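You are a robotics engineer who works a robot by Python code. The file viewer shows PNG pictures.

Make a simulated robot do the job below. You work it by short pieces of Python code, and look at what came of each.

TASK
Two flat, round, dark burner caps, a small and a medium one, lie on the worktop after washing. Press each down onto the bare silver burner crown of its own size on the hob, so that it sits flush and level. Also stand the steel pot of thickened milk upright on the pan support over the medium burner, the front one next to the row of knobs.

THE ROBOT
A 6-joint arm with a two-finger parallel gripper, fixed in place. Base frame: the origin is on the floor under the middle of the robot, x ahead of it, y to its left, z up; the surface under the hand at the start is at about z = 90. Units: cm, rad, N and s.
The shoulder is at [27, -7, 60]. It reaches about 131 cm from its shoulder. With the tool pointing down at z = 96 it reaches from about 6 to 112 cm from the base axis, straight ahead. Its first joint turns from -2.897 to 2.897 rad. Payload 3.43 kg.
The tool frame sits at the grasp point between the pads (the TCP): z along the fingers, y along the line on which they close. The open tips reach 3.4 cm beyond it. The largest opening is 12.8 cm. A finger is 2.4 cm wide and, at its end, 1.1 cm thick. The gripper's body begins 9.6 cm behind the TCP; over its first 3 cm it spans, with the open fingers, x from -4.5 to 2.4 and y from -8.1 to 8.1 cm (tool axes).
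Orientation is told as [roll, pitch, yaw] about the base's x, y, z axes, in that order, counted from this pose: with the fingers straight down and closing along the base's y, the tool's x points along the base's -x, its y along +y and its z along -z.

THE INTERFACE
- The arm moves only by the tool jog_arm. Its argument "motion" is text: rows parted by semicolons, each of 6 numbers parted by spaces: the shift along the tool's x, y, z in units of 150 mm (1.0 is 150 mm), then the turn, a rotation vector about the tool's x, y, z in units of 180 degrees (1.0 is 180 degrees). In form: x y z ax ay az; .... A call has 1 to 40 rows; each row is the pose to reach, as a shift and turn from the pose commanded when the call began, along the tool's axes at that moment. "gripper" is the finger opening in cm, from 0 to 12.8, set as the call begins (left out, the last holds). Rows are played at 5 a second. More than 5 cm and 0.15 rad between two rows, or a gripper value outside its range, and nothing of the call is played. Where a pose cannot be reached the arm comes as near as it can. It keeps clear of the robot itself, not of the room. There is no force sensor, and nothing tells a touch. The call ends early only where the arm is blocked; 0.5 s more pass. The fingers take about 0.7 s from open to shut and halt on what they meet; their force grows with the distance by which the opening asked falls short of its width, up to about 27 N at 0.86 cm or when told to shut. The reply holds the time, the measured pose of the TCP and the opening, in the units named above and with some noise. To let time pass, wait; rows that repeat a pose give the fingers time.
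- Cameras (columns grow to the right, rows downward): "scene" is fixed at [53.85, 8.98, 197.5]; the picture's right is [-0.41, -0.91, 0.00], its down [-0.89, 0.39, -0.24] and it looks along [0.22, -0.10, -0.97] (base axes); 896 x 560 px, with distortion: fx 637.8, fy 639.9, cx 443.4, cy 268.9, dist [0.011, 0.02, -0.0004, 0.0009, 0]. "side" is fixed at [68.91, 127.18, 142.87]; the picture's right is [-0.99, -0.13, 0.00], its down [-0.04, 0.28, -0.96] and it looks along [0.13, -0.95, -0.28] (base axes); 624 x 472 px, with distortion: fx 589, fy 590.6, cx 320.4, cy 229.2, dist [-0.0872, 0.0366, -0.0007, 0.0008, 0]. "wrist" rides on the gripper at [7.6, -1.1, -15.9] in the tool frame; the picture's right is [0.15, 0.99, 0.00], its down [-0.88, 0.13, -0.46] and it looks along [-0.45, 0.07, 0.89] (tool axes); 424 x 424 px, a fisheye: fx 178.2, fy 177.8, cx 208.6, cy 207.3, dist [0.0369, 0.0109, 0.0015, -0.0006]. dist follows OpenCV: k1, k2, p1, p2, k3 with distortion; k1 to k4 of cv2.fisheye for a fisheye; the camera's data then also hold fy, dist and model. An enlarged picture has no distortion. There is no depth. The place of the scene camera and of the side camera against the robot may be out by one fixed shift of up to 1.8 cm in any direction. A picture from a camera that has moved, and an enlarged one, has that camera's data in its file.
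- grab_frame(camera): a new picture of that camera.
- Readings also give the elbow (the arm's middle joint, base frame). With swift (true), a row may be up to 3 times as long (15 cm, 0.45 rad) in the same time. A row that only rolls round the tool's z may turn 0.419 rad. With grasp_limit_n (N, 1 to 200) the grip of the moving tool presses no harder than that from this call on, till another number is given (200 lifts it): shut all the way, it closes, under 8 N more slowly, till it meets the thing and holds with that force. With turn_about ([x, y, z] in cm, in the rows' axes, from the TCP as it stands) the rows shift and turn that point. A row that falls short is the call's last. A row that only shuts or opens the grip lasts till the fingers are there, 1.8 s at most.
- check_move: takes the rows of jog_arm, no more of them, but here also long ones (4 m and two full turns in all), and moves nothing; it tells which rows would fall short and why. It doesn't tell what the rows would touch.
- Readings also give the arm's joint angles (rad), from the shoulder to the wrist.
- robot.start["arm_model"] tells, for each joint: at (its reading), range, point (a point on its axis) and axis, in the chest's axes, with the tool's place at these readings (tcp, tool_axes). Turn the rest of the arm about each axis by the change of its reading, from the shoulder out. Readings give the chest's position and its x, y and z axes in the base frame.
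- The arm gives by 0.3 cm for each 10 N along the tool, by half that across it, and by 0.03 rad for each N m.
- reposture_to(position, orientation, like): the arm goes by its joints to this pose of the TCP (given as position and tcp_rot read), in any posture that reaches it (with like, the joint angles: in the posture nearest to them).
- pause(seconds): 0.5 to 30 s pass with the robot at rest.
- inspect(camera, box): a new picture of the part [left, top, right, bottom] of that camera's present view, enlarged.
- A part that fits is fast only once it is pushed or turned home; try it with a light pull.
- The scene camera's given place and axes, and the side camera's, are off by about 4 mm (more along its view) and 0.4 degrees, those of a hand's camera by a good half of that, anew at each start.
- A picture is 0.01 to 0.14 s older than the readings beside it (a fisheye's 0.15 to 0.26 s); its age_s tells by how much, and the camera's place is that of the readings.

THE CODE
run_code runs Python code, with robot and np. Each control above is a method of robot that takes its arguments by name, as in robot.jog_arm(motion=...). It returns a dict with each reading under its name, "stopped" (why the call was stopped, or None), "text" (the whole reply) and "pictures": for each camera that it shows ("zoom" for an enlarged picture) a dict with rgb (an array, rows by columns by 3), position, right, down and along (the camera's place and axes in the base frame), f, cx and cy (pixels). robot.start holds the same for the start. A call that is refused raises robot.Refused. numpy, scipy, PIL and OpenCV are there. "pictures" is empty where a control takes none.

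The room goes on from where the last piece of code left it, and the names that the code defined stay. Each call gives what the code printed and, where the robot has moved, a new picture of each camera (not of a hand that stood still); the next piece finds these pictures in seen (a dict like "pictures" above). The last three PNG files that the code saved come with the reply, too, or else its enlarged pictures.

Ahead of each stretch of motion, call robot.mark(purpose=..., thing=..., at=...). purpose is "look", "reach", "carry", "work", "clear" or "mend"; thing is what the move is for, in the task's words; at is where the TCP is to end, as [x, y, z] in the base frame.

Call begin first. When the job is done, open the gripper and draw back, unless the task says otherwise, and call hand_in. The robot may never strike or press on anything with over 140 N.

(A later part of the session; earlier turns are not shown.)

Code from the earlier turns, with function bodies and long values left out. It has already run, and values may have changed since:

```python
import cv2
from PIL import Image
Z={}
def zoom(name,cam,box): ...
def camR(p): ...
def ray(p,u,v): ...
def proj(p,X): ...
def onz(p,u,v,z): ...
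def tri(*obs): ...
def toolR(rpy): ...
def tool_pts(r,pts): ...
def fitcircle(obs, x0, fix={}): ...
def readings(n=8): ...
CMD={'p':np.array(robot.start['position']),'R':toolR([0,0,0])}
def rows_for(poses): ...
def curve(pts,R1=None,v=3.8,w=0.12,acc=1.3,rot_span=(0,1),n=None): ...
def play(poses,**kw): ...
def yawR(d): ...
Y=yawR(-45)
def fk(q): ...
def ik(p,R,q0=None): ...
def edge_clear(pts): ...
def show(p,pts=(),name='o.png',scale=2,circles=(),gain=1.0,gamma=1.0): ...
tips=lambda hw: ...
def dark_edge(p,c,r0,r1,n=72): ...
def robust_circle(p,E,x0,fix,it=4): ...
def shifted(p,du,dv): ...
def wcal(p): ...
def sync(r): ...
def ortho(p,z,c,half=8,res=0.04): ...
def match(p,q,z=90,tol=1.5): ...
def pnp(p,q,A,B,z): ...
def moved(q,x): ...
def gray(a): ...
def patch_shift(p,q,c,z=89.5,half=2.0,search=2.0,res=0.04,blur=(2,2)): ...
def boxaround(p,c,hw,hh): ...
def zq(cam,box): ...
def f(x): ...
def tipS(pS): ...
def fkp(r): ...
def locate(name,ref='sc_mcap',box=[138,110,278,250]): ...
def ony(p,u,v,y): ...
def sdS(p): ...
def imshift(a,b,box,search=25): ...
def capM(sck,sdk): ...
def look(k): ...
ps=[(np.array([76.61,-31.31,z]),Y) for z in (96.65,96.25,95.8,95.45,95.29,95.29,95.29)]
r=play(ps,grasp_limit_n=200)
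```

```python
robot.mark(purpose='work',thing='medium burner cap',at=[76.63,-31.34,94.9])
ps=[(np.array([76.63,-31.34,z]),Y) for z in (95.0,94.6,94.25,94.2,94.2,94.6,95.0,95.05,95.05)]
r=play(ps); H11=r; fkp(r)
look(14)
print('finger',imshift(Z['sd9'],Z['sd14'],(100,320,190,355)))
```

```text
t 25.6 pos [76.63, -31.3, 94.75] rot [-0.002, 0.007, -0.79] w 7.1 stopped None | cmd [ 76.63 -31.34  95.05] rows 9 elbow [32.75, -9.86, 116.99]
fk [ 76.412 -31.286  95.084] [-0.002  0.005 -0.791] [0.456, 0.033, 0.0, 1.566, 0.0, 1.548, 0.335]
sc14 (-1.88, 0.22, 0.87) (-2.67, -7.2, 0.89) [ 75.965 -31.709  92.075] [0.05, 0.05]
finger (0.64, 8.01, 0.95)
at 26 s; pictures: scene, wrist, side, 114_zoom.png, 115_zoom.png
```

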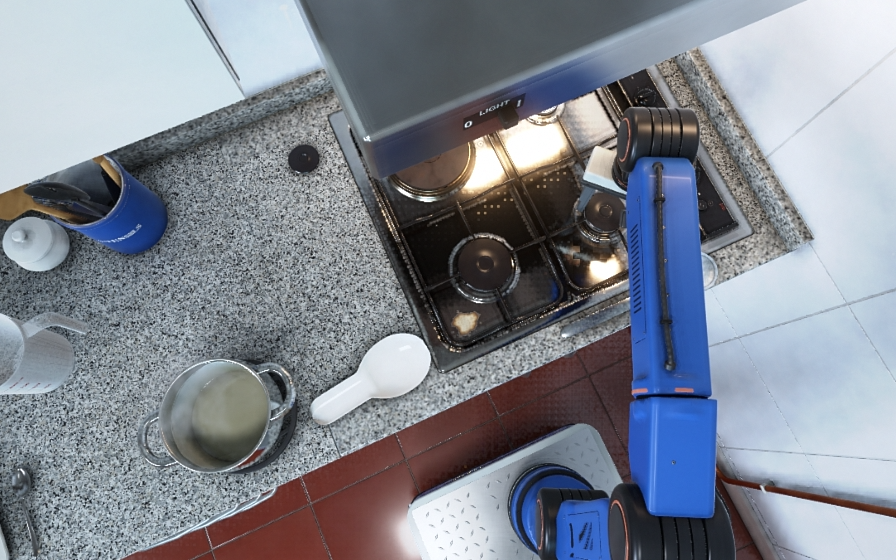

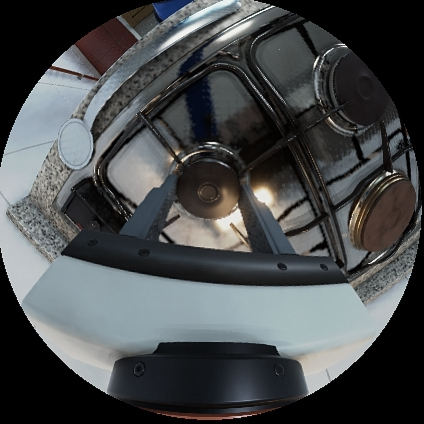

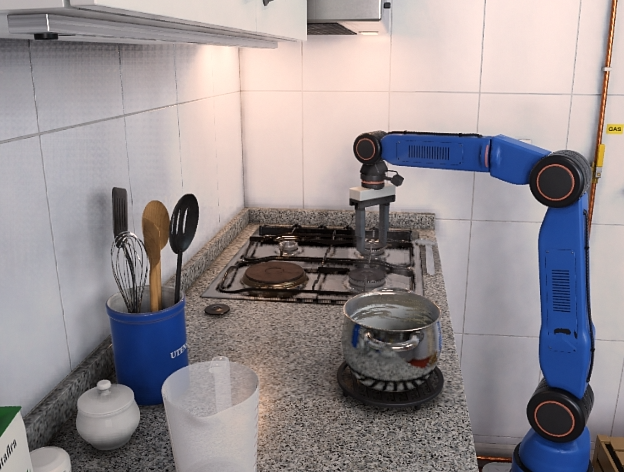

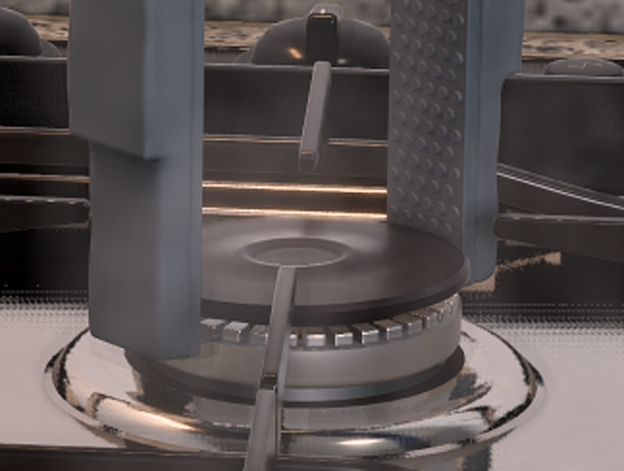

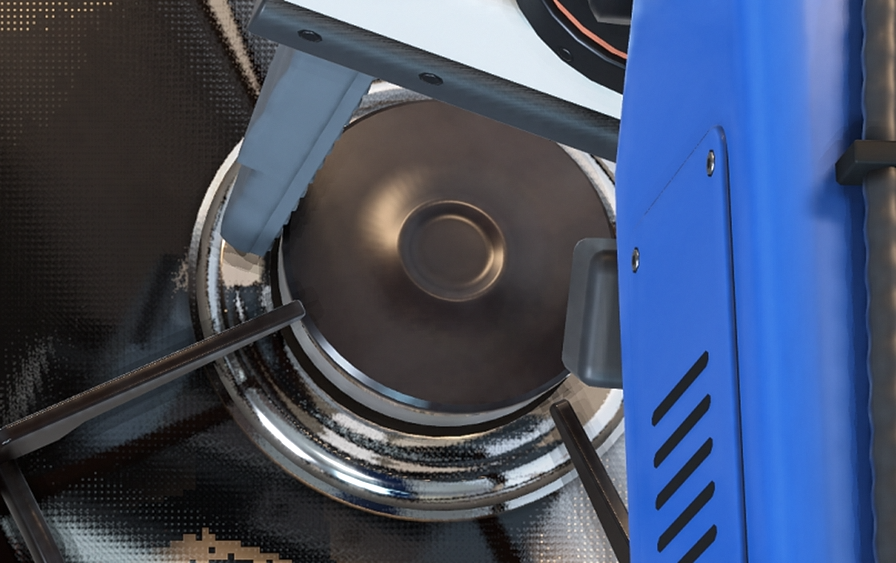

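```python
robot.mark(purpose='mend',thing='medium burner cap',at=[76.68,-31.5,94.6])
ps=[(np.array(p),Y) for p in ([76.66,-31.44,95.05],[76.68,-31.5,95.0],[76.68,-31.5,94.8],[76.68,-31.5,94.55],[76.68,-31.5,94.55],[76.68,-31.5,94.55])]
r=play(ps); H12=r; fkp(r)
look(15)
print('finger',imshift(Z['sd9'],Z['sd15'],(100,320,190,355)))
```

```text
t 26.9 pos [76.66, -31.58, 94.63] rot [-0.002, 0.006, -0.788] w 7.1 stopped None | cmd [ 76.68 -31.5   94.55] rows 6 elbow [32.96, -10.06, 117.08]
fk [ 76.498 -31.39   94.924] [-0.002  0.005 -0.79 ] [0.457, 0.035, 0.0, 1.567, 0.0, 1.545, 0.333]
sc15 (0.69, -3.88, 0.99) (-3.55, -0.9, 0.96) [ 76.025 -31.869  91.894] [0.01, 0.01]
finger (5.15, 16.79, 0.91)
at 27 s; pictures: scene, wrist, side, 118_zoom.png, 119_zoom.png
```

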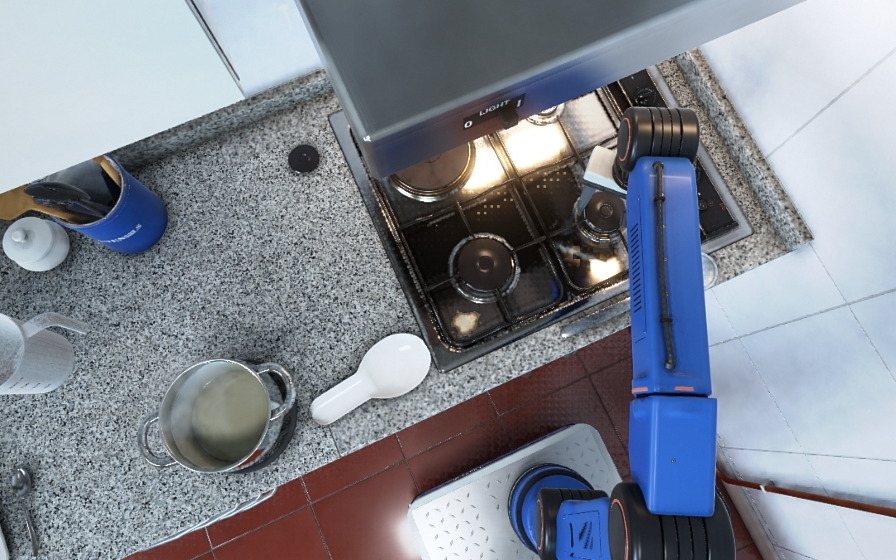

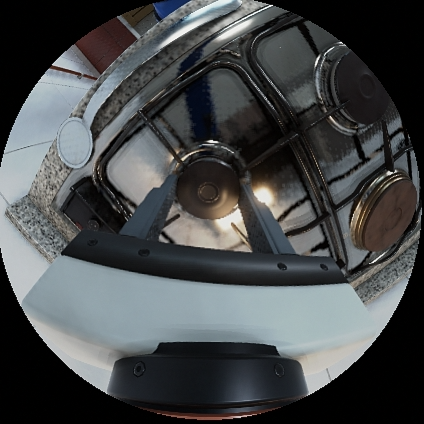

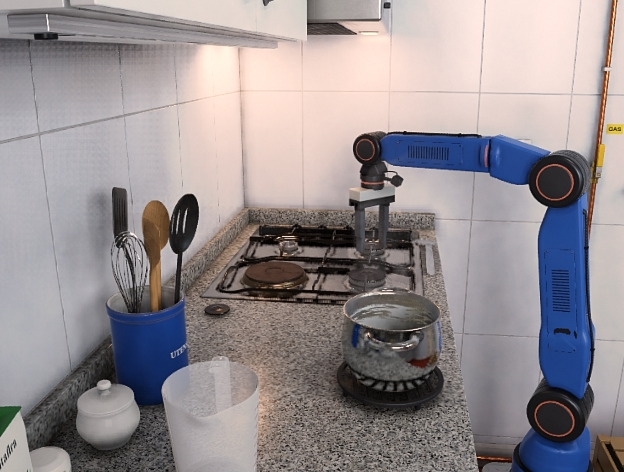

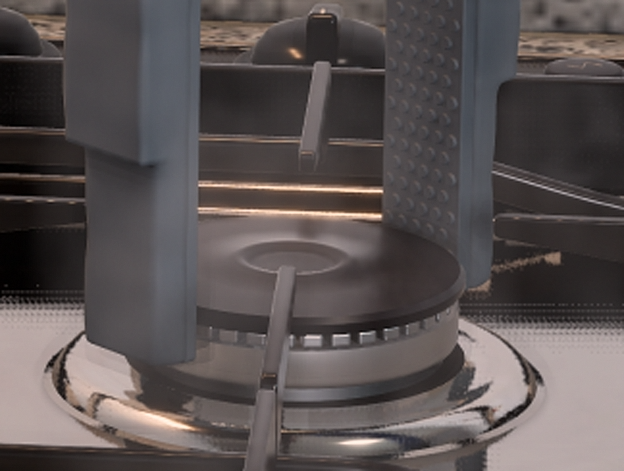

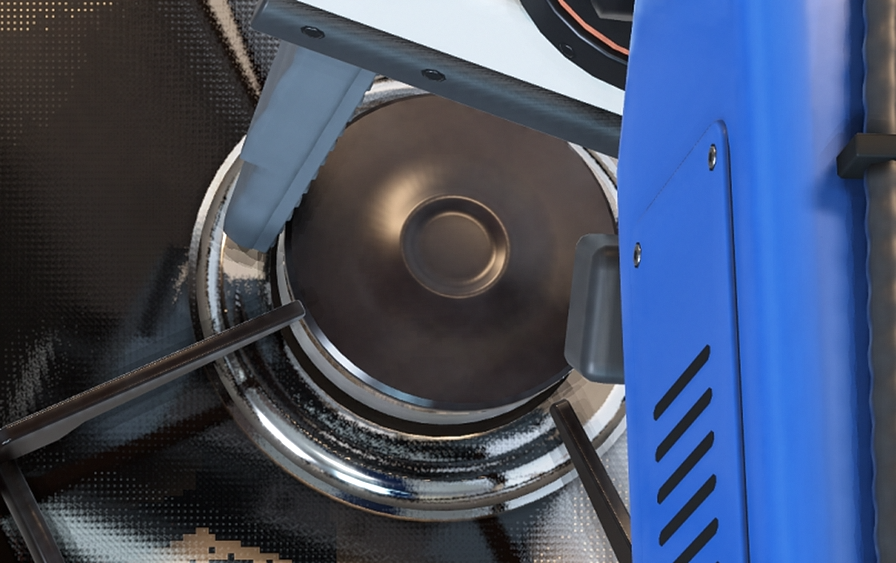

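```python
for k in (7,8,9,10,11,12,13,14,15):
    print(k,'teeth',imshift(Z['sd8'],Z['sd%d'%k],(305,338,400,350),8),'body edge',imshift(Z['sd8'],Z['sd%d'%k],(440,330,475,370),8),'support',imshift(Z['sd8'],Z['sd%d'%k],(255,360,290,400),8),'scene',imshift(Z['sc8'],Z['sc%d'%k],(440,415,520,440),8))
Image.fromarray(np.vstack([cv2.resize(Z[k]['rgb'][230:410,100:520],None,fx=2,fy=2,interpolation=cv2.INTER_CUBIC) for k in('sd12','sd9','sd15')])).save('a.png')
```

```text
7 teeth (-0.05, -0.18, 0.97) body edge (0.01, -0.0, 1.0) support (0.0, -0.01, 1.0) scene (0.51, -0.08, 0.88)
8 teeth (0.0, -0.13, 1.0) body edge (0.01, 0.0, 1.0) support (-0.0, -0.01, 1.0) scene (-0.01, 0.01, 1.0)
9 teeth (0.06, -0.11, 1.0) body edge (0.06, -0.02, 1.0) support (-0.0, -0.01, 1.0) scene (0.01, 0.03, 0.99)
10 teeth (0.04, -0.27, 0.98) body edge (0.05, 0.01, 1.0) support (-0.01, -0.01, 1.0) scene (0.19, 0.12, 0.96)
11 teeth (-0.35, -0.08, 0.95) body edge (0.02, -0.01, 1.0) support (-0.01, 0.02, 1.0) scene (0.14, 0.04, 0.97)
12 teeth (-0.34, -0.09, 0.95) body edge (-0.01, 0.0, 1.0) support (-0.01, 0.02, 0.99) scene (-0.29, -0.01, 0.97)
13 teeth (-0.38, 0.09, 0.93) body edge (-0.01, 0.0, 1.0) support (-0.01, 0.01, 0.99) scene (0.28, 0.11, 0.95)
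14 teeth (-0.43, 0.13, 0.92) body edge (0.02, -0.03, 0.99) support (-0.03, 0.01, 0.99) scene (-0.01, 0.02, 0.99)
15 teeth (-3.14, 0.37, 0.96) body edge (-0.5, -0.77, 0.91) support (-0.02, 0.03, 0.99) scene (-1.32, -0.25, 0.87)
at 27 s; pictures: a.png
```

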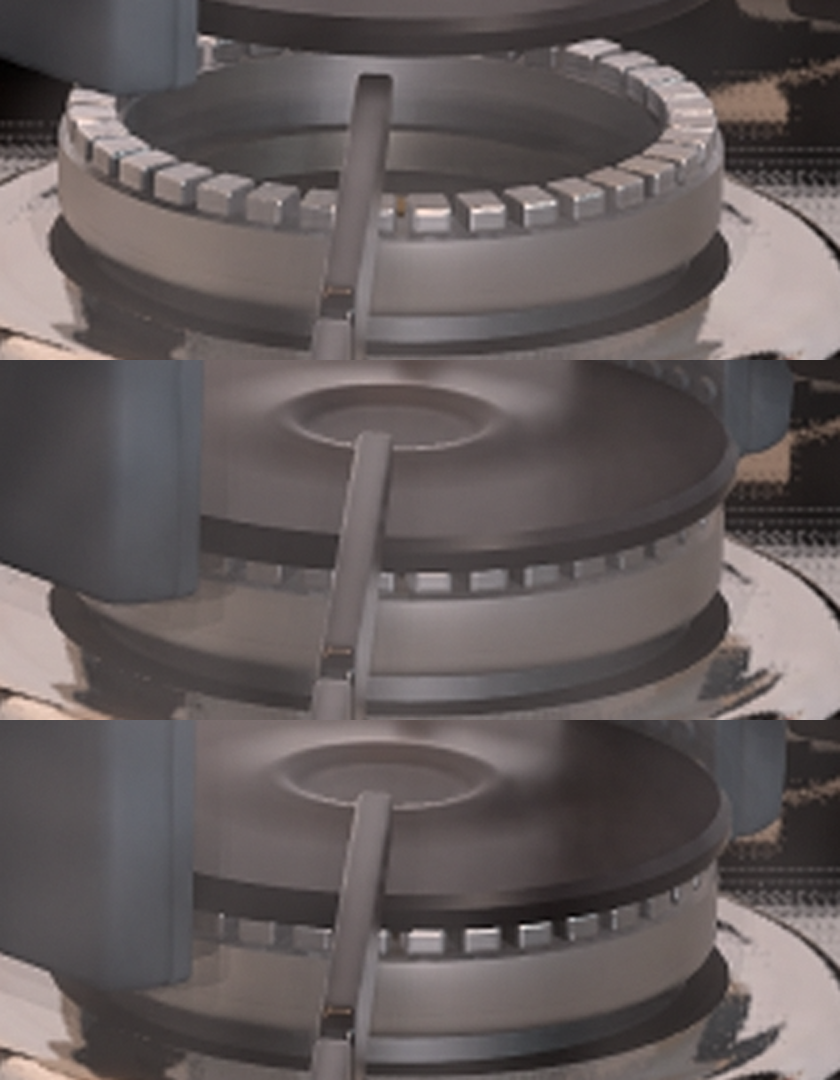

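```python
robot.mark(purpose='work',thing='medium burner cap',at=[76.64,-31.43,94.6])
ps=[(np.array([76.64,-31.43,z]),Y) for z in (94.4,94.1,94.0,94.0,94.0,94.4,94.7,94.7,94.7)]
r=play(ps); H13=r; fkp(r)
look(16)
print('finger',imshift(Z['sd15'],Z['sd16'],(60,100,190,175)),'teeth',imshift(Z['sd8'],Z['sd16'],(305,338,400,350),8))
```

```text
t 28.8 pos [76.63, -31.59, 94.62] rot [0.0, 0.004, -0.787] w 7.1 stopped None | cmd [ 76.64 -31.43  94.7 ] rows 9 elbow [32.58, -9.78, 117.16]
fk [ 76.459 -31.438  94.937] [ 0.001  0.002 -0.791] [0.459, 0.033, 0.0, 1.569, 0.002, 1.541, 0.332]
sc16 (1.14, -3.05, 0.99) (-2.71, -0.93, 0.96) [ 76.006 -31.869  91.895] [0.01, 0.01]
finger (1.81, 0.06, 1.0) teeth (-3.02, 0.39, 0.96)
at 29 s; pictures: scene, wrist, side, 122_zoom.png, 123_zoom.png
```

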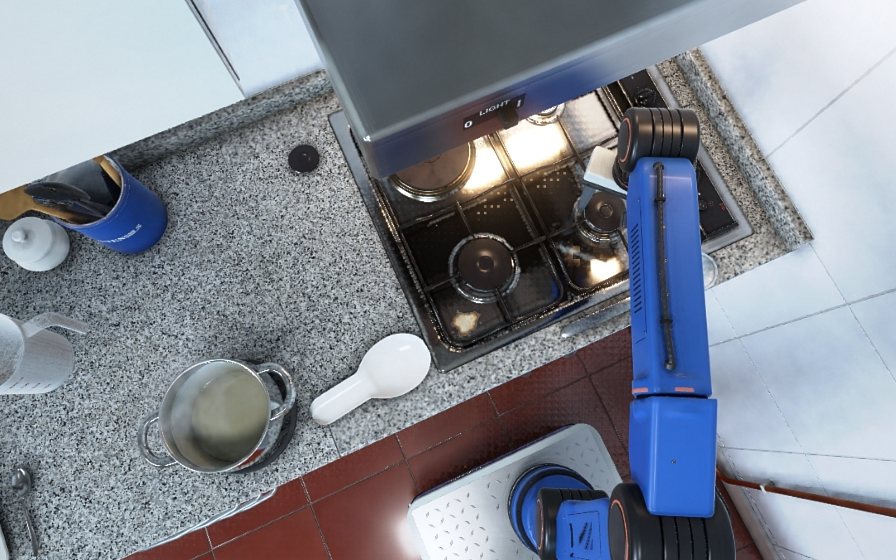

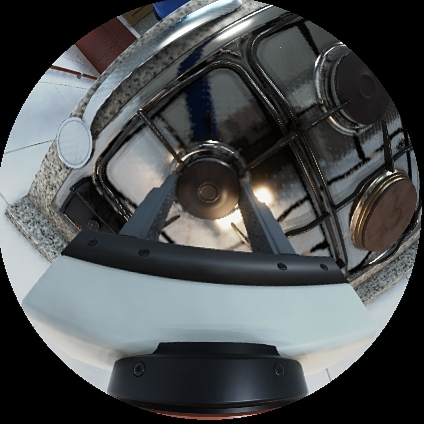

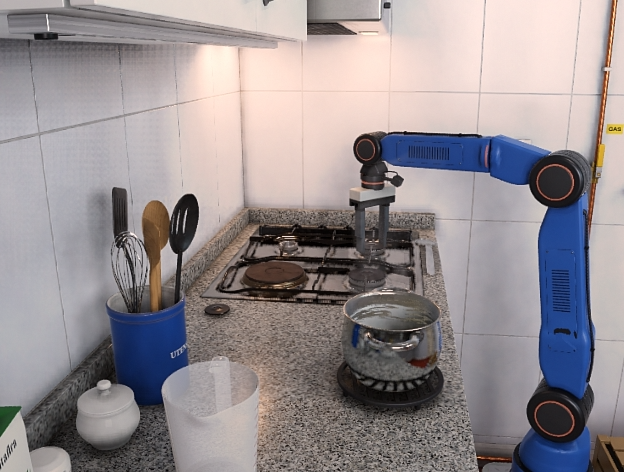

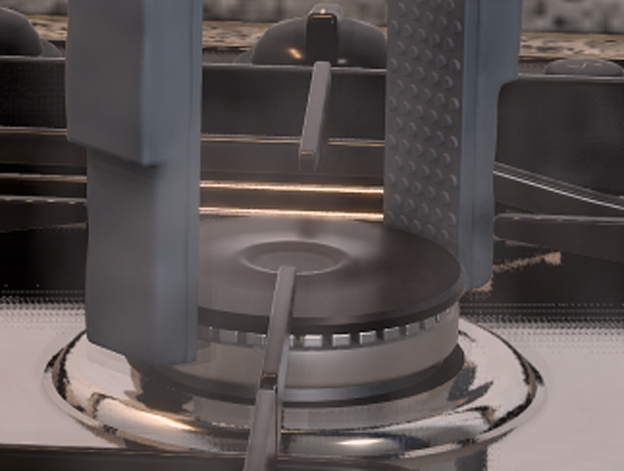

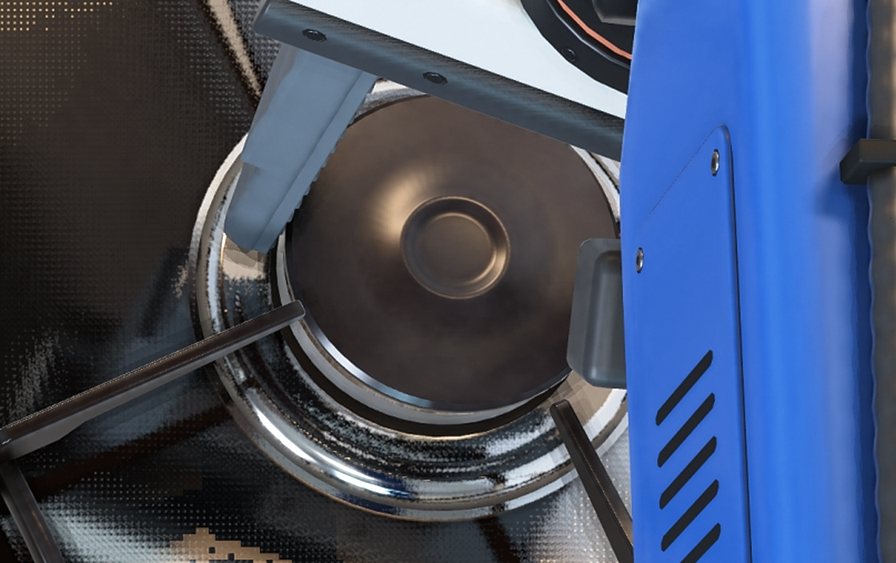

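```python
robot.mark(purpose='work',thing='medium burner cap',at=[76.67,-31.39,94.9])
ps=[(np.array([76.66,-31.39,z]),Y) for z in (94.8,94.88,95.0,95.15,95.2,95.2,95.2)]
r=play(ps,grasp_limit_n=2); H14=r; fkp(r)
look(17)
print('finger',imshift(Z['sd16'],Z['sd17'],(60,100,190,175)),'teeth',imshift(Z['sd8'],Z['sd17'],(305,338,400,350),20))
```

```text
t 30.3 pos [76.64, -31.48, 94.86] rot [-0.002, 0.006, -0.789] w 7.16 stopped None | cmd [ 76.66 -31.39  95.2 ] rows 7 elbow [32.83, -9.83, 117.14]
fk [ 76.394 -31.406  95.279] [ 0.001  0.004 -0.789] [0.459, 0.033, 0.0, 1.562, 0.002, 1.55, 0.33]
sc17 (6.01, -5.17, 0.99) (0.32, -14.26, 0.96) [ 75.947 -31.874  92.187] [0.01, 0.01]
finger (1.91, -12.98, 0.94) teeth (-2.82, 0.16, 0.94)
at 30 s; pictures: scene, wrist, side, 126_zoom.png, 127_zoom.png
```

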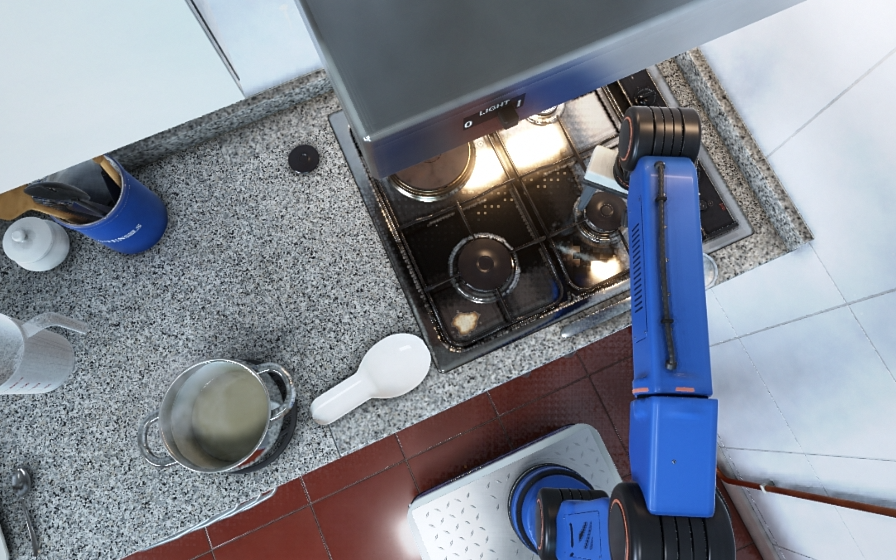

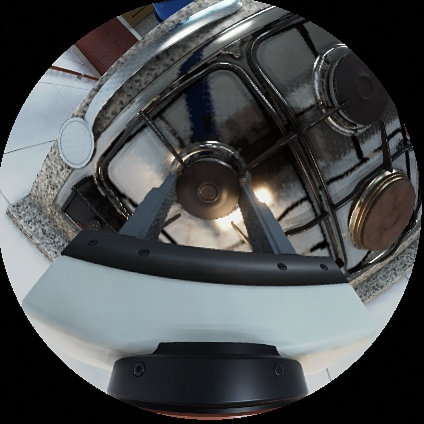

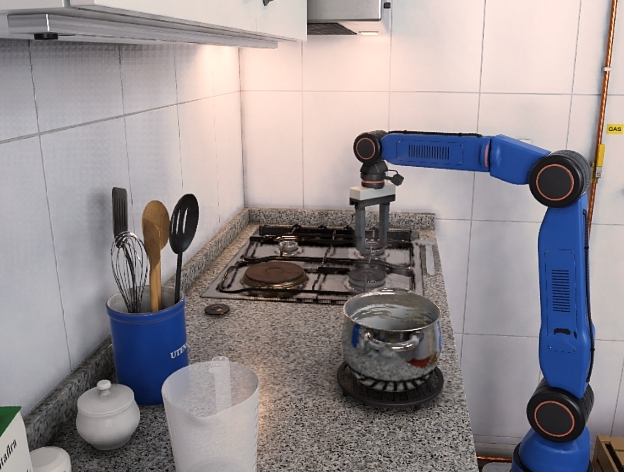

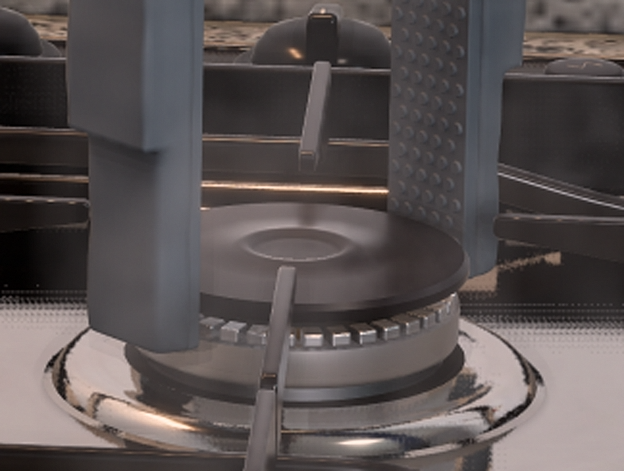

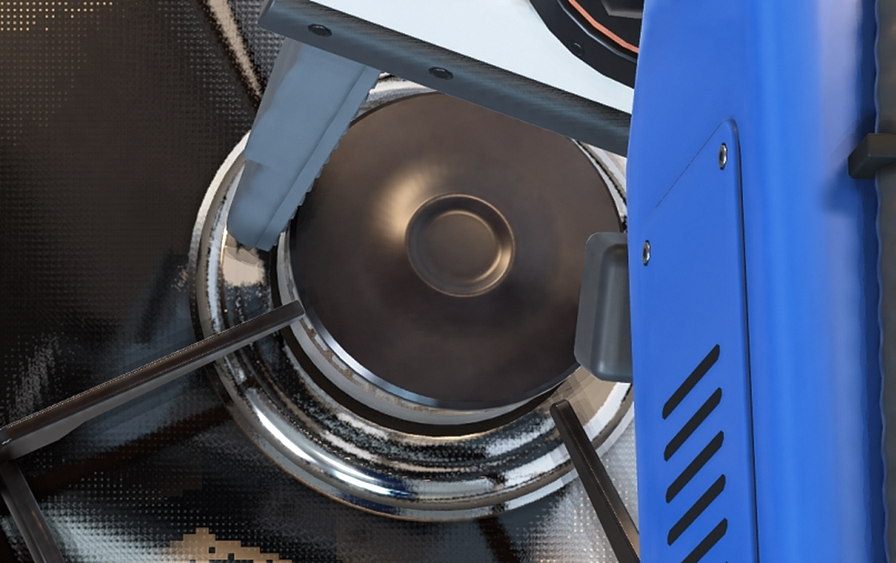

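```python
robot.mark(purpose='work',thing='medium burner cap',at=[76.72,-31.37,94.6])
ps=[(np.array([76.72,-31.37,z]),Y) for z in (95.6,96.4,96.9,96.9,96.4,95.7,95.2,94.9,94.7,94.7)]
r=play(ps,grasp_limit_n=200); H15=r; fkp(r)
look(18)
print('finger',imshift(Z['sd16'],Z['sd18'],(60,100,190,175)),'teeth',imshift(Z['sd8'],Z['sd18'],(305,338,400,350),8))
```

```text
t 32.4 pos [76.7, -31.47, 94.62] rot [-0.002, 0.008, -0.789] w 7.1 stopped None | cmd [ 76.72 -31.37  94.7 ] rows 10 elbow [32.7, -10.02, 116.99]
fk [ 76.533 -31.262  94.924] [ 0.001  0.007 -0.788] [0.456, 0.035, 0.0, 1.567, 0.003, 1.546, 0.332]
sc18 (-4.31, -2.36, 0.99) (-4.06, 0.57, 0.95) [ 76.033 -31.752  91.899] [0.0, 0.0]
finger (-2.82, 0.12, 0.99) teeth (-2.86, 0.46, 0.94)
at 32 s; pictures: scene, wrist, side, 130_zoom.png, 131_zoom.png
```

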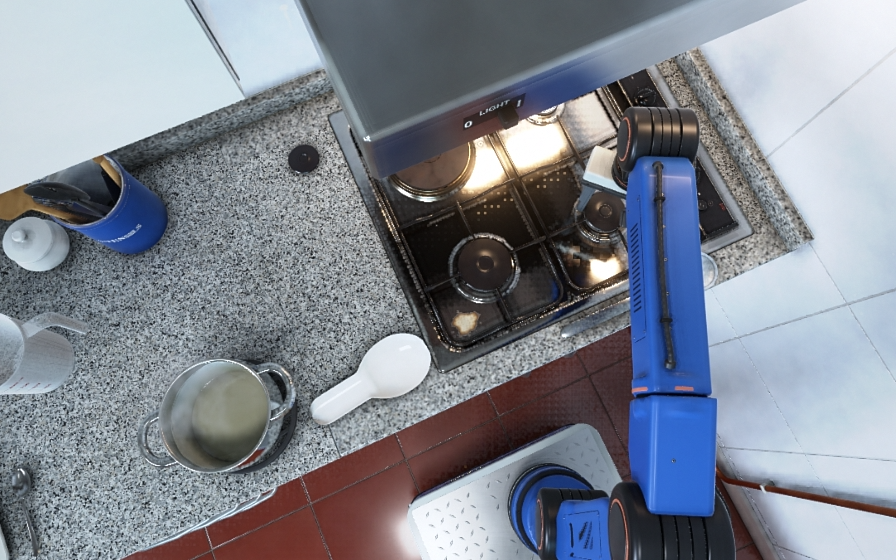

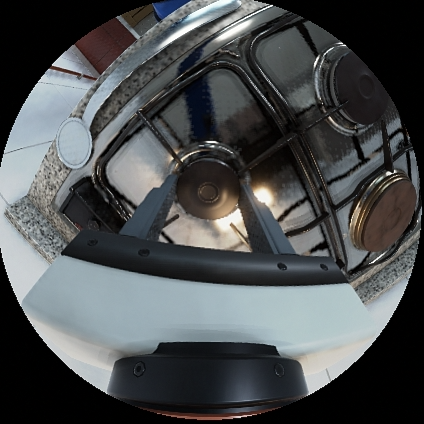

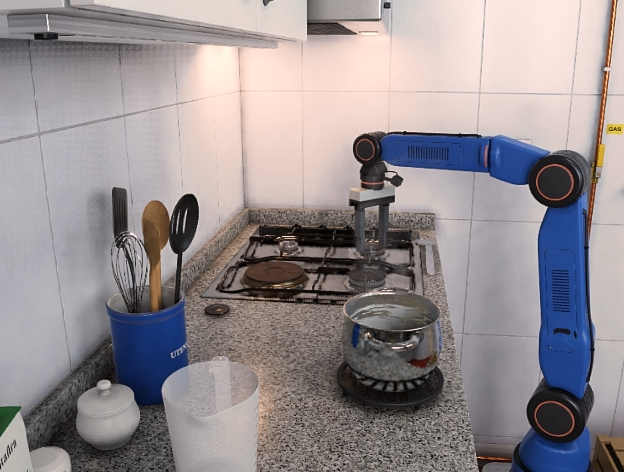

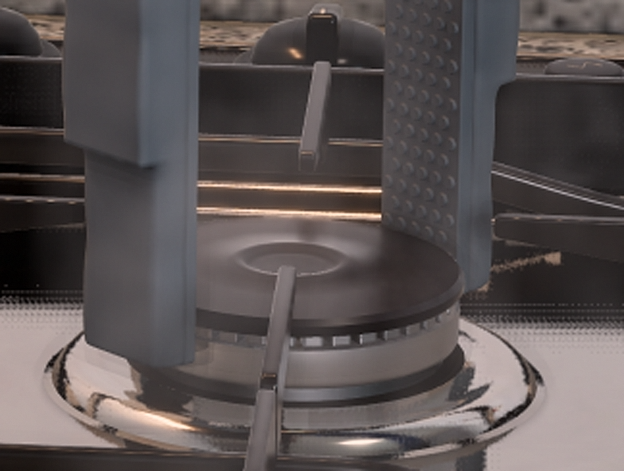

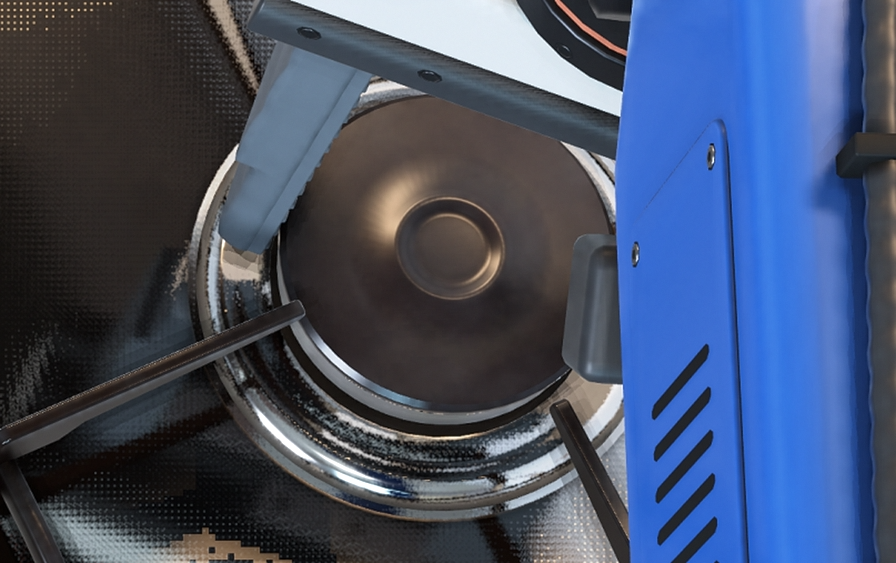

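```python
print('scap S',tri((Z['sc_scap'],437,266),(sdS(Z['sd_scap']),315,210)))
E=dark_edge(Z['sc_scap'],(438,273),108,132); SCAP,e,n=robust_circle(Z['sc_scap'],E,[107,12.8,90.1,2.8],{2:90.1}); print(SCAP,e,n)
def leanR(yaw,lean): return toolR([0,-np.radians(lean),np.radians(yaw)])
for yaw in (-45,-25,0):
  for lean in (10,13,16):
    out=[]
    for ztip in (90.1,92,94):
        R=leanR(yaw,lean); p=np.array([108.2,12.8,ztip])-3.4*R[:,2]
        q,e=ik(p,R); out.append(round(edge_clear(fk(q)[2]),1))
    print(yaw,lean,out,q)
za=zq('side',[500,170,624,420]); zaS=sdS(za)
pts=fk(H15['joint angles'])[2]; off=np.array([0.72,0.2,0.5])
L=[pts[1]+(pts[3]-pts[1])*t-off for t in np.linspace(0,1,7)]
az=-H15['joint angles'][0]; fw=np.array([np.cos(az),np.sin(az),0])
show(zaS,list(proj(zaS,L))+list(proj(zaS,np.array(L)+5*fw))+list(proj(zaS,np.array(L)-5*fw)),'a.png',scale=2)
```

```text
scap S (array([107.414,  12.833,  90.305]), [0.02, 0.02])
[107.378  12.901  90.1     2.816] 0.013722076880475916 41
-45 10 [np.float64(8.2), np.float64(7.7), np.float64(6.9)] [-0.291  0.58   0.     0.736 -0.156  1.74   1.044]
-45 13 [np.float64(9.1), np.float64(8.6), np.float64(7.9)] [-0.307  0.557  0.     0.783 -0.202  1.694  1.057]
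-45 16 [np.float64(10.0), np.float64(9.5), np.float64(8.9)] [-0.323  0.535  0.     0.828 -0.25   1.649  1.073]
-25 10 [np.float64(9.6), np.float64(9.1), np.float64(8.4)] [-0.278  0.541  0.     0.804 -0.114  1.664  0.696]
-25 13 [np.float64(10.8), np.float64(10.4), np.float64(9.8)] [-0.29   0.509  0.     0.865 -0.15   1.597  0.709]
-25 16 [np.float64(11.9), np.float64(11.6), np.float64(11.1)] [-0.303  0.479  0.     0.922 -0.187  1.532  0.726]
0 10 [np.float64(10.4), np.float64(10.0), np.float64(9.4)] [-0.254  0.514  0.     0.85  -0.044  1.609  0.248]
0 13 [np.float64(11.9), np.float64(11.5), np.float64(11.0)] [-0.259  0.476  0.     0.92  -0.057  1.527  0.255]
0 16 [np.float64(13.2), np.float64(12.9), np.float64(12.5)] [-0.264  0.44   0.     0.986 -0.072  1.446  0.263]
at 32 s; pictures: a.png
```

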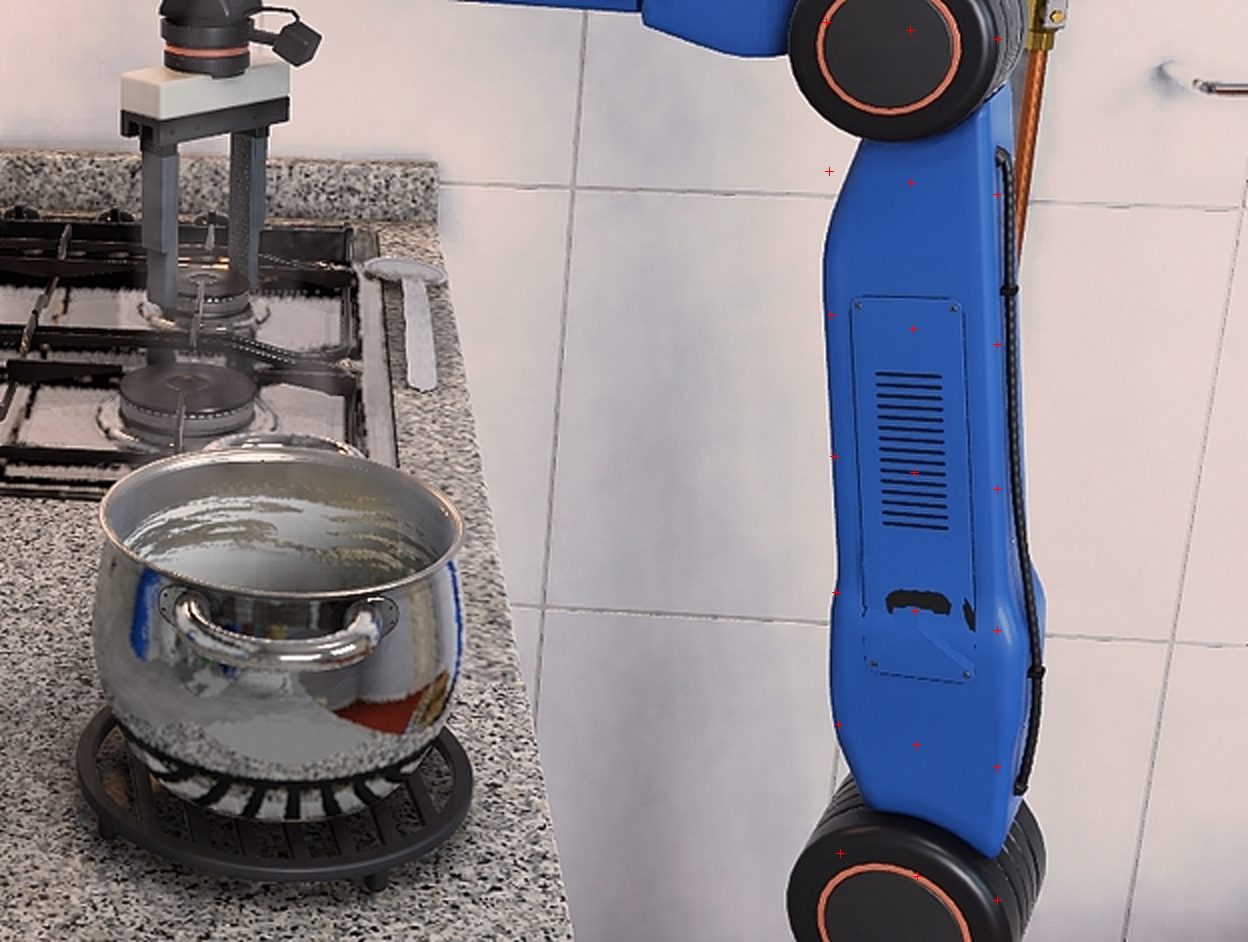

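```python
robot.mark(purpose='work',thing='medium burner cap',at=[76.70,-31.40,94.6])
ps=[(np.array([76.70,-31.40,z]),Y) for z in (94.2,93.75,93.6,93.6,94.1,94.6,94.7)]
r=play(ps); fkp(r)
look(19)
robot.mark(purpose='clear',thing='medium burner cap',at=[76.7,-31.4,101])
r=play([(CMD['p'],CMD['R'])],gripper=8.5); fkp(r)
look(20)
```

```text
t 34.1 pos [76.75, -31.56, 94.3] rot [0.001, 0.006, -0.789] w 7.1 stopped None | cmd [ 76.7 -31.4  94.7] rows 7 elbow [32.95, -9.79, 117.0]
fk [ 76.38  -31.372  94.705] [ 0.002  0.002 -0.787] [0.459, 0.031, 0.0, 1.576, 0.003, 1.536, 0.328]
sc19 (3.85, -1.49, 0.98) (1.46, -6.66, 0.95) [ 75.922 -31.854  92.029] [0.01, 0.01]
t 34.7 pos [76.5, -31.33, 94.49] rot [0.001, 0.008, -0.789] w 8.49 stopped None | cmd [ 76.7 -31.4  94.7] rows 1 elbow [32.74, -9.64, 117.17]
fk [ 76.304 -31.457  94.803] [ 0.002  0.003 -0.789] [0.461, 0.031, 0.0, 1.574, 0.003, 1.539, 0.328]
sc20 (0.81, 0.57, 0.98) (0.94, -0.11, 0.98) [ 75.931 -31.824  91.895] [0.01, 0.01]
at 35 s; pictures: scene, wrist, side, 136_zoom.png, 138_zoom.png, 139_zoom.png
```

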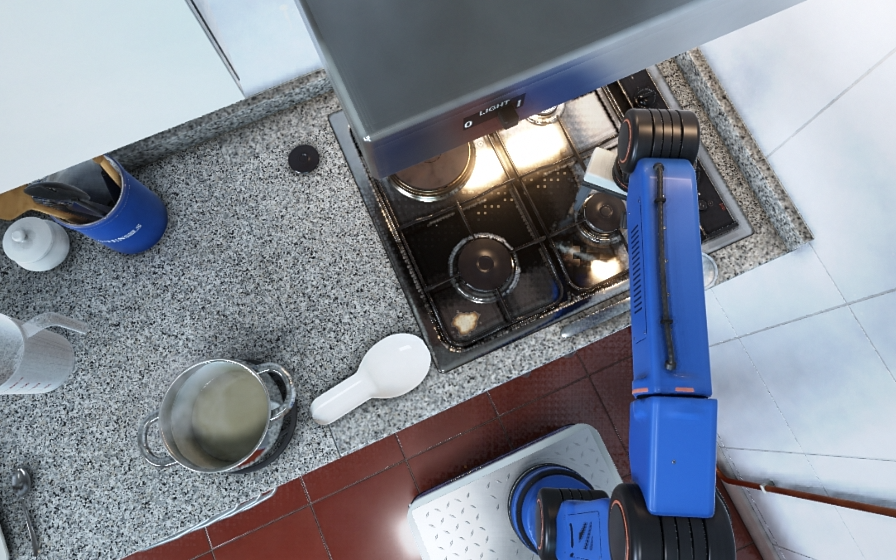

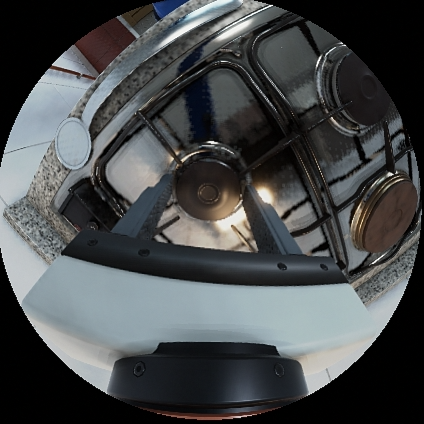

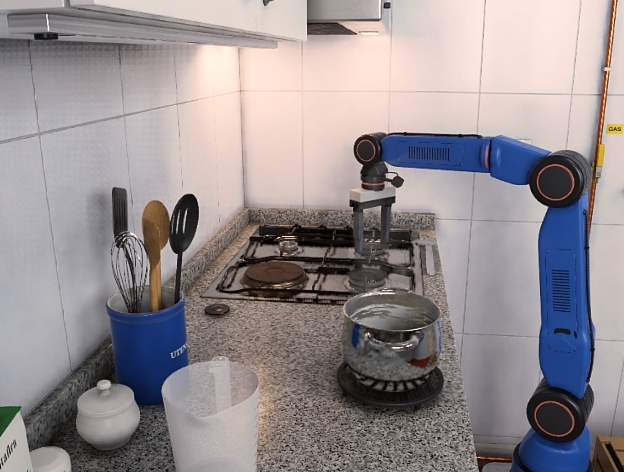

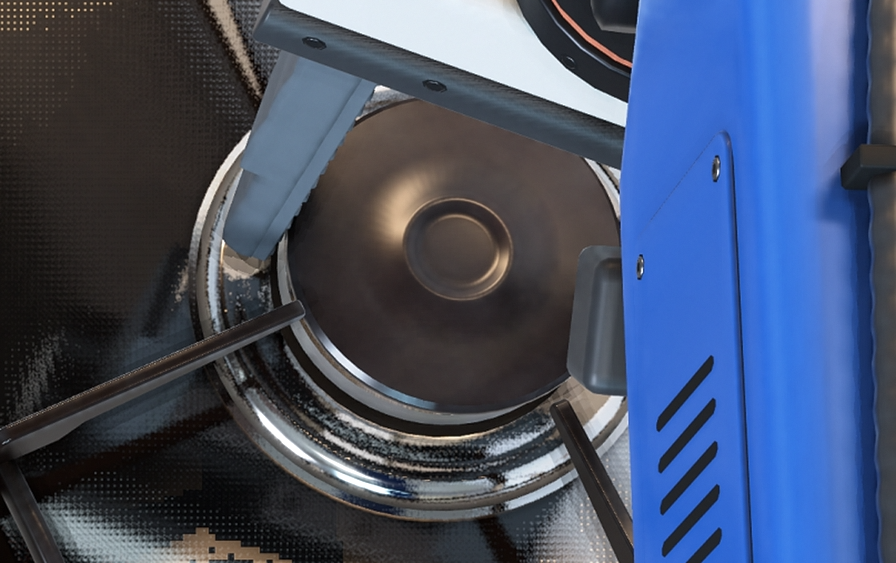

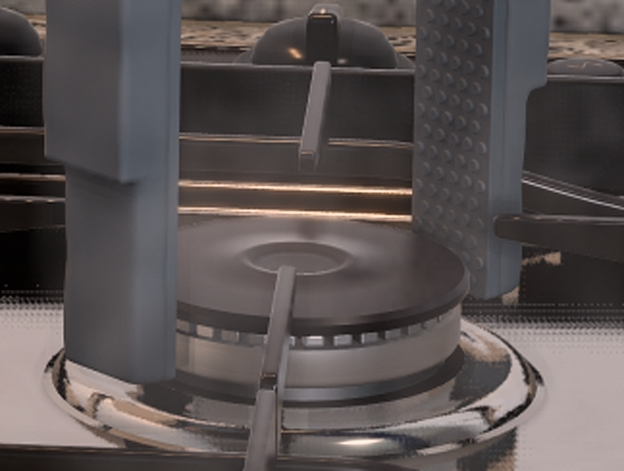

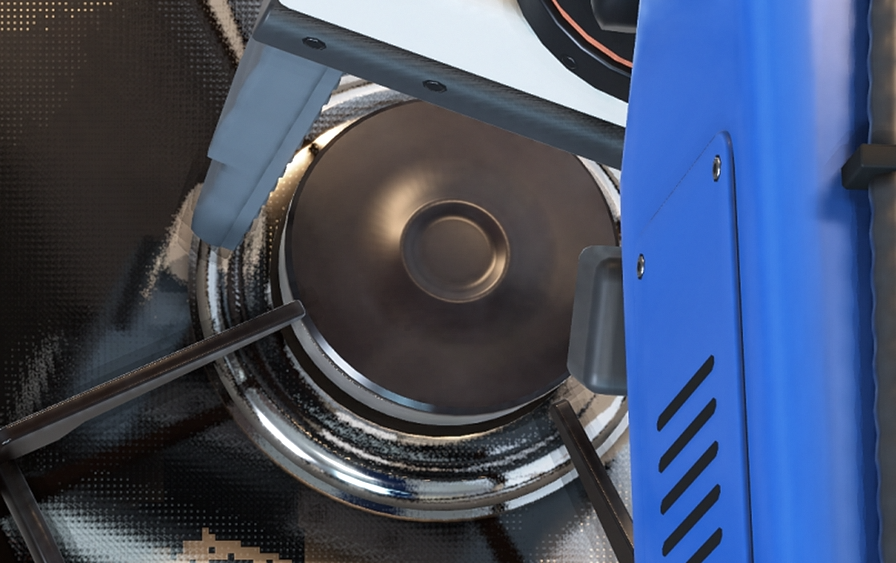

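```python
for k in (16,17,18,19,20):
    print(k,'teeth',imshift(Z['sd8'],Z['sd%d'%k],(305,338,400,350),10))
Image.fromarray(np.vstack([cv2.resize(Z[k]['rgb'][270:410,100:520],None,fx=2,fy=2,interpolation=cv2.INTER_CUBIC) for k in('sd12','sd18','sd19','sd20')])).save('a.png')
```

```text
16 teeth (-3.02, 0.39, 0.96)
17 teeth (-2.82, 0.16, 0.94)
18 teeth (-2.86, 0.46, 0.94)
19 teeth (-2.62, 0.19, 0.95)
20 teeth (-1.4, -0.09, 0.98)
at 35 s; pictures: a.png
```

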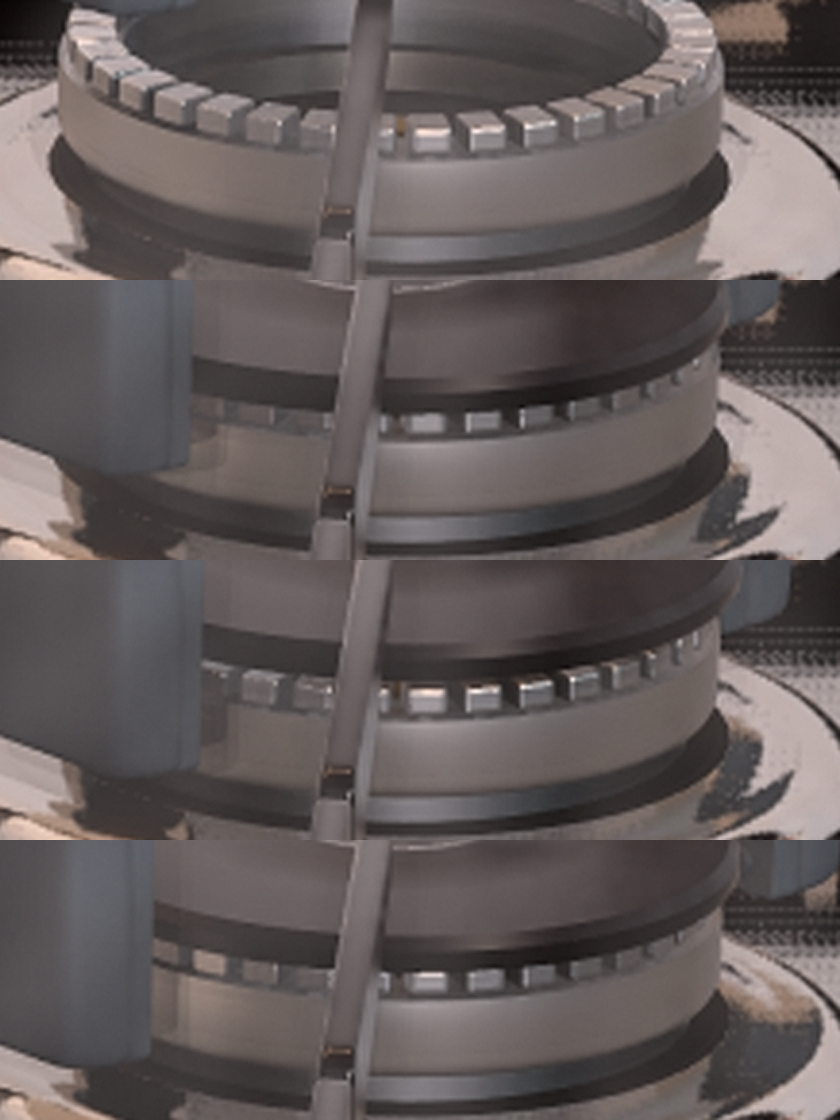

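```python
robot.mark(purpose='work',thing='medium burner cap',at=[76.65,-31.37,95.7])
r=play([(np.array([76.67,-31.38,z]),Y) for z in (95.3,96.3,96.8)])
r=play([(CMD['p'],CMD['R'])],gripper=2.0)
r=play([(np.array([76.65,-31.37,z]),Y) for z in (96.3,95.7,95.0,94.45,94.35,94.35)]); fkp(r)
Z['sd21']=zq('side',[350,226,396,260]); Z['sc21']=zq('scene',[555,180,655,250])
print(imshift(Z['sd20'],Z['sd21'],(390,290,470,345),10))
```

```text
t 35.6 pos [76.64, -31.47, 96.51] rot [0.0, 0.008, -0.789] w 8.49 stopped None | cmd [ 76.67 -31.38  96.8 ] rows 3 elbow [32.61, -9.78, 117.01]
t 37.0 pos [76.59, -31.49, 96.52] rot [0.006, 0.003, -0.789] w 1.98 stopped None | cmd [ 76.67 -31.38  96.8 ] rows 1 elbow [32.54, -10.05, 116.97]
t 38.3 pos [76.54, -31.4, 95.76] rot [0.003, -0.004, -0.788] w 1.93 stopped None | cmd [ 76.65 -31.37  94.35] rows 6 elbow [32.58, -9.85, 117.25]
fk [ 76.453 -31.312  95.975] [ 0.003 -0.003 -0.787] [0.457, 0.031, 0.0, 1.55, 0.002, 1.557, 0.33]
(0.87, 1.09, 0.91)
at 38 s; pictures: scene, wrist, side, 144_zoom.png, 145_zoom.png
```

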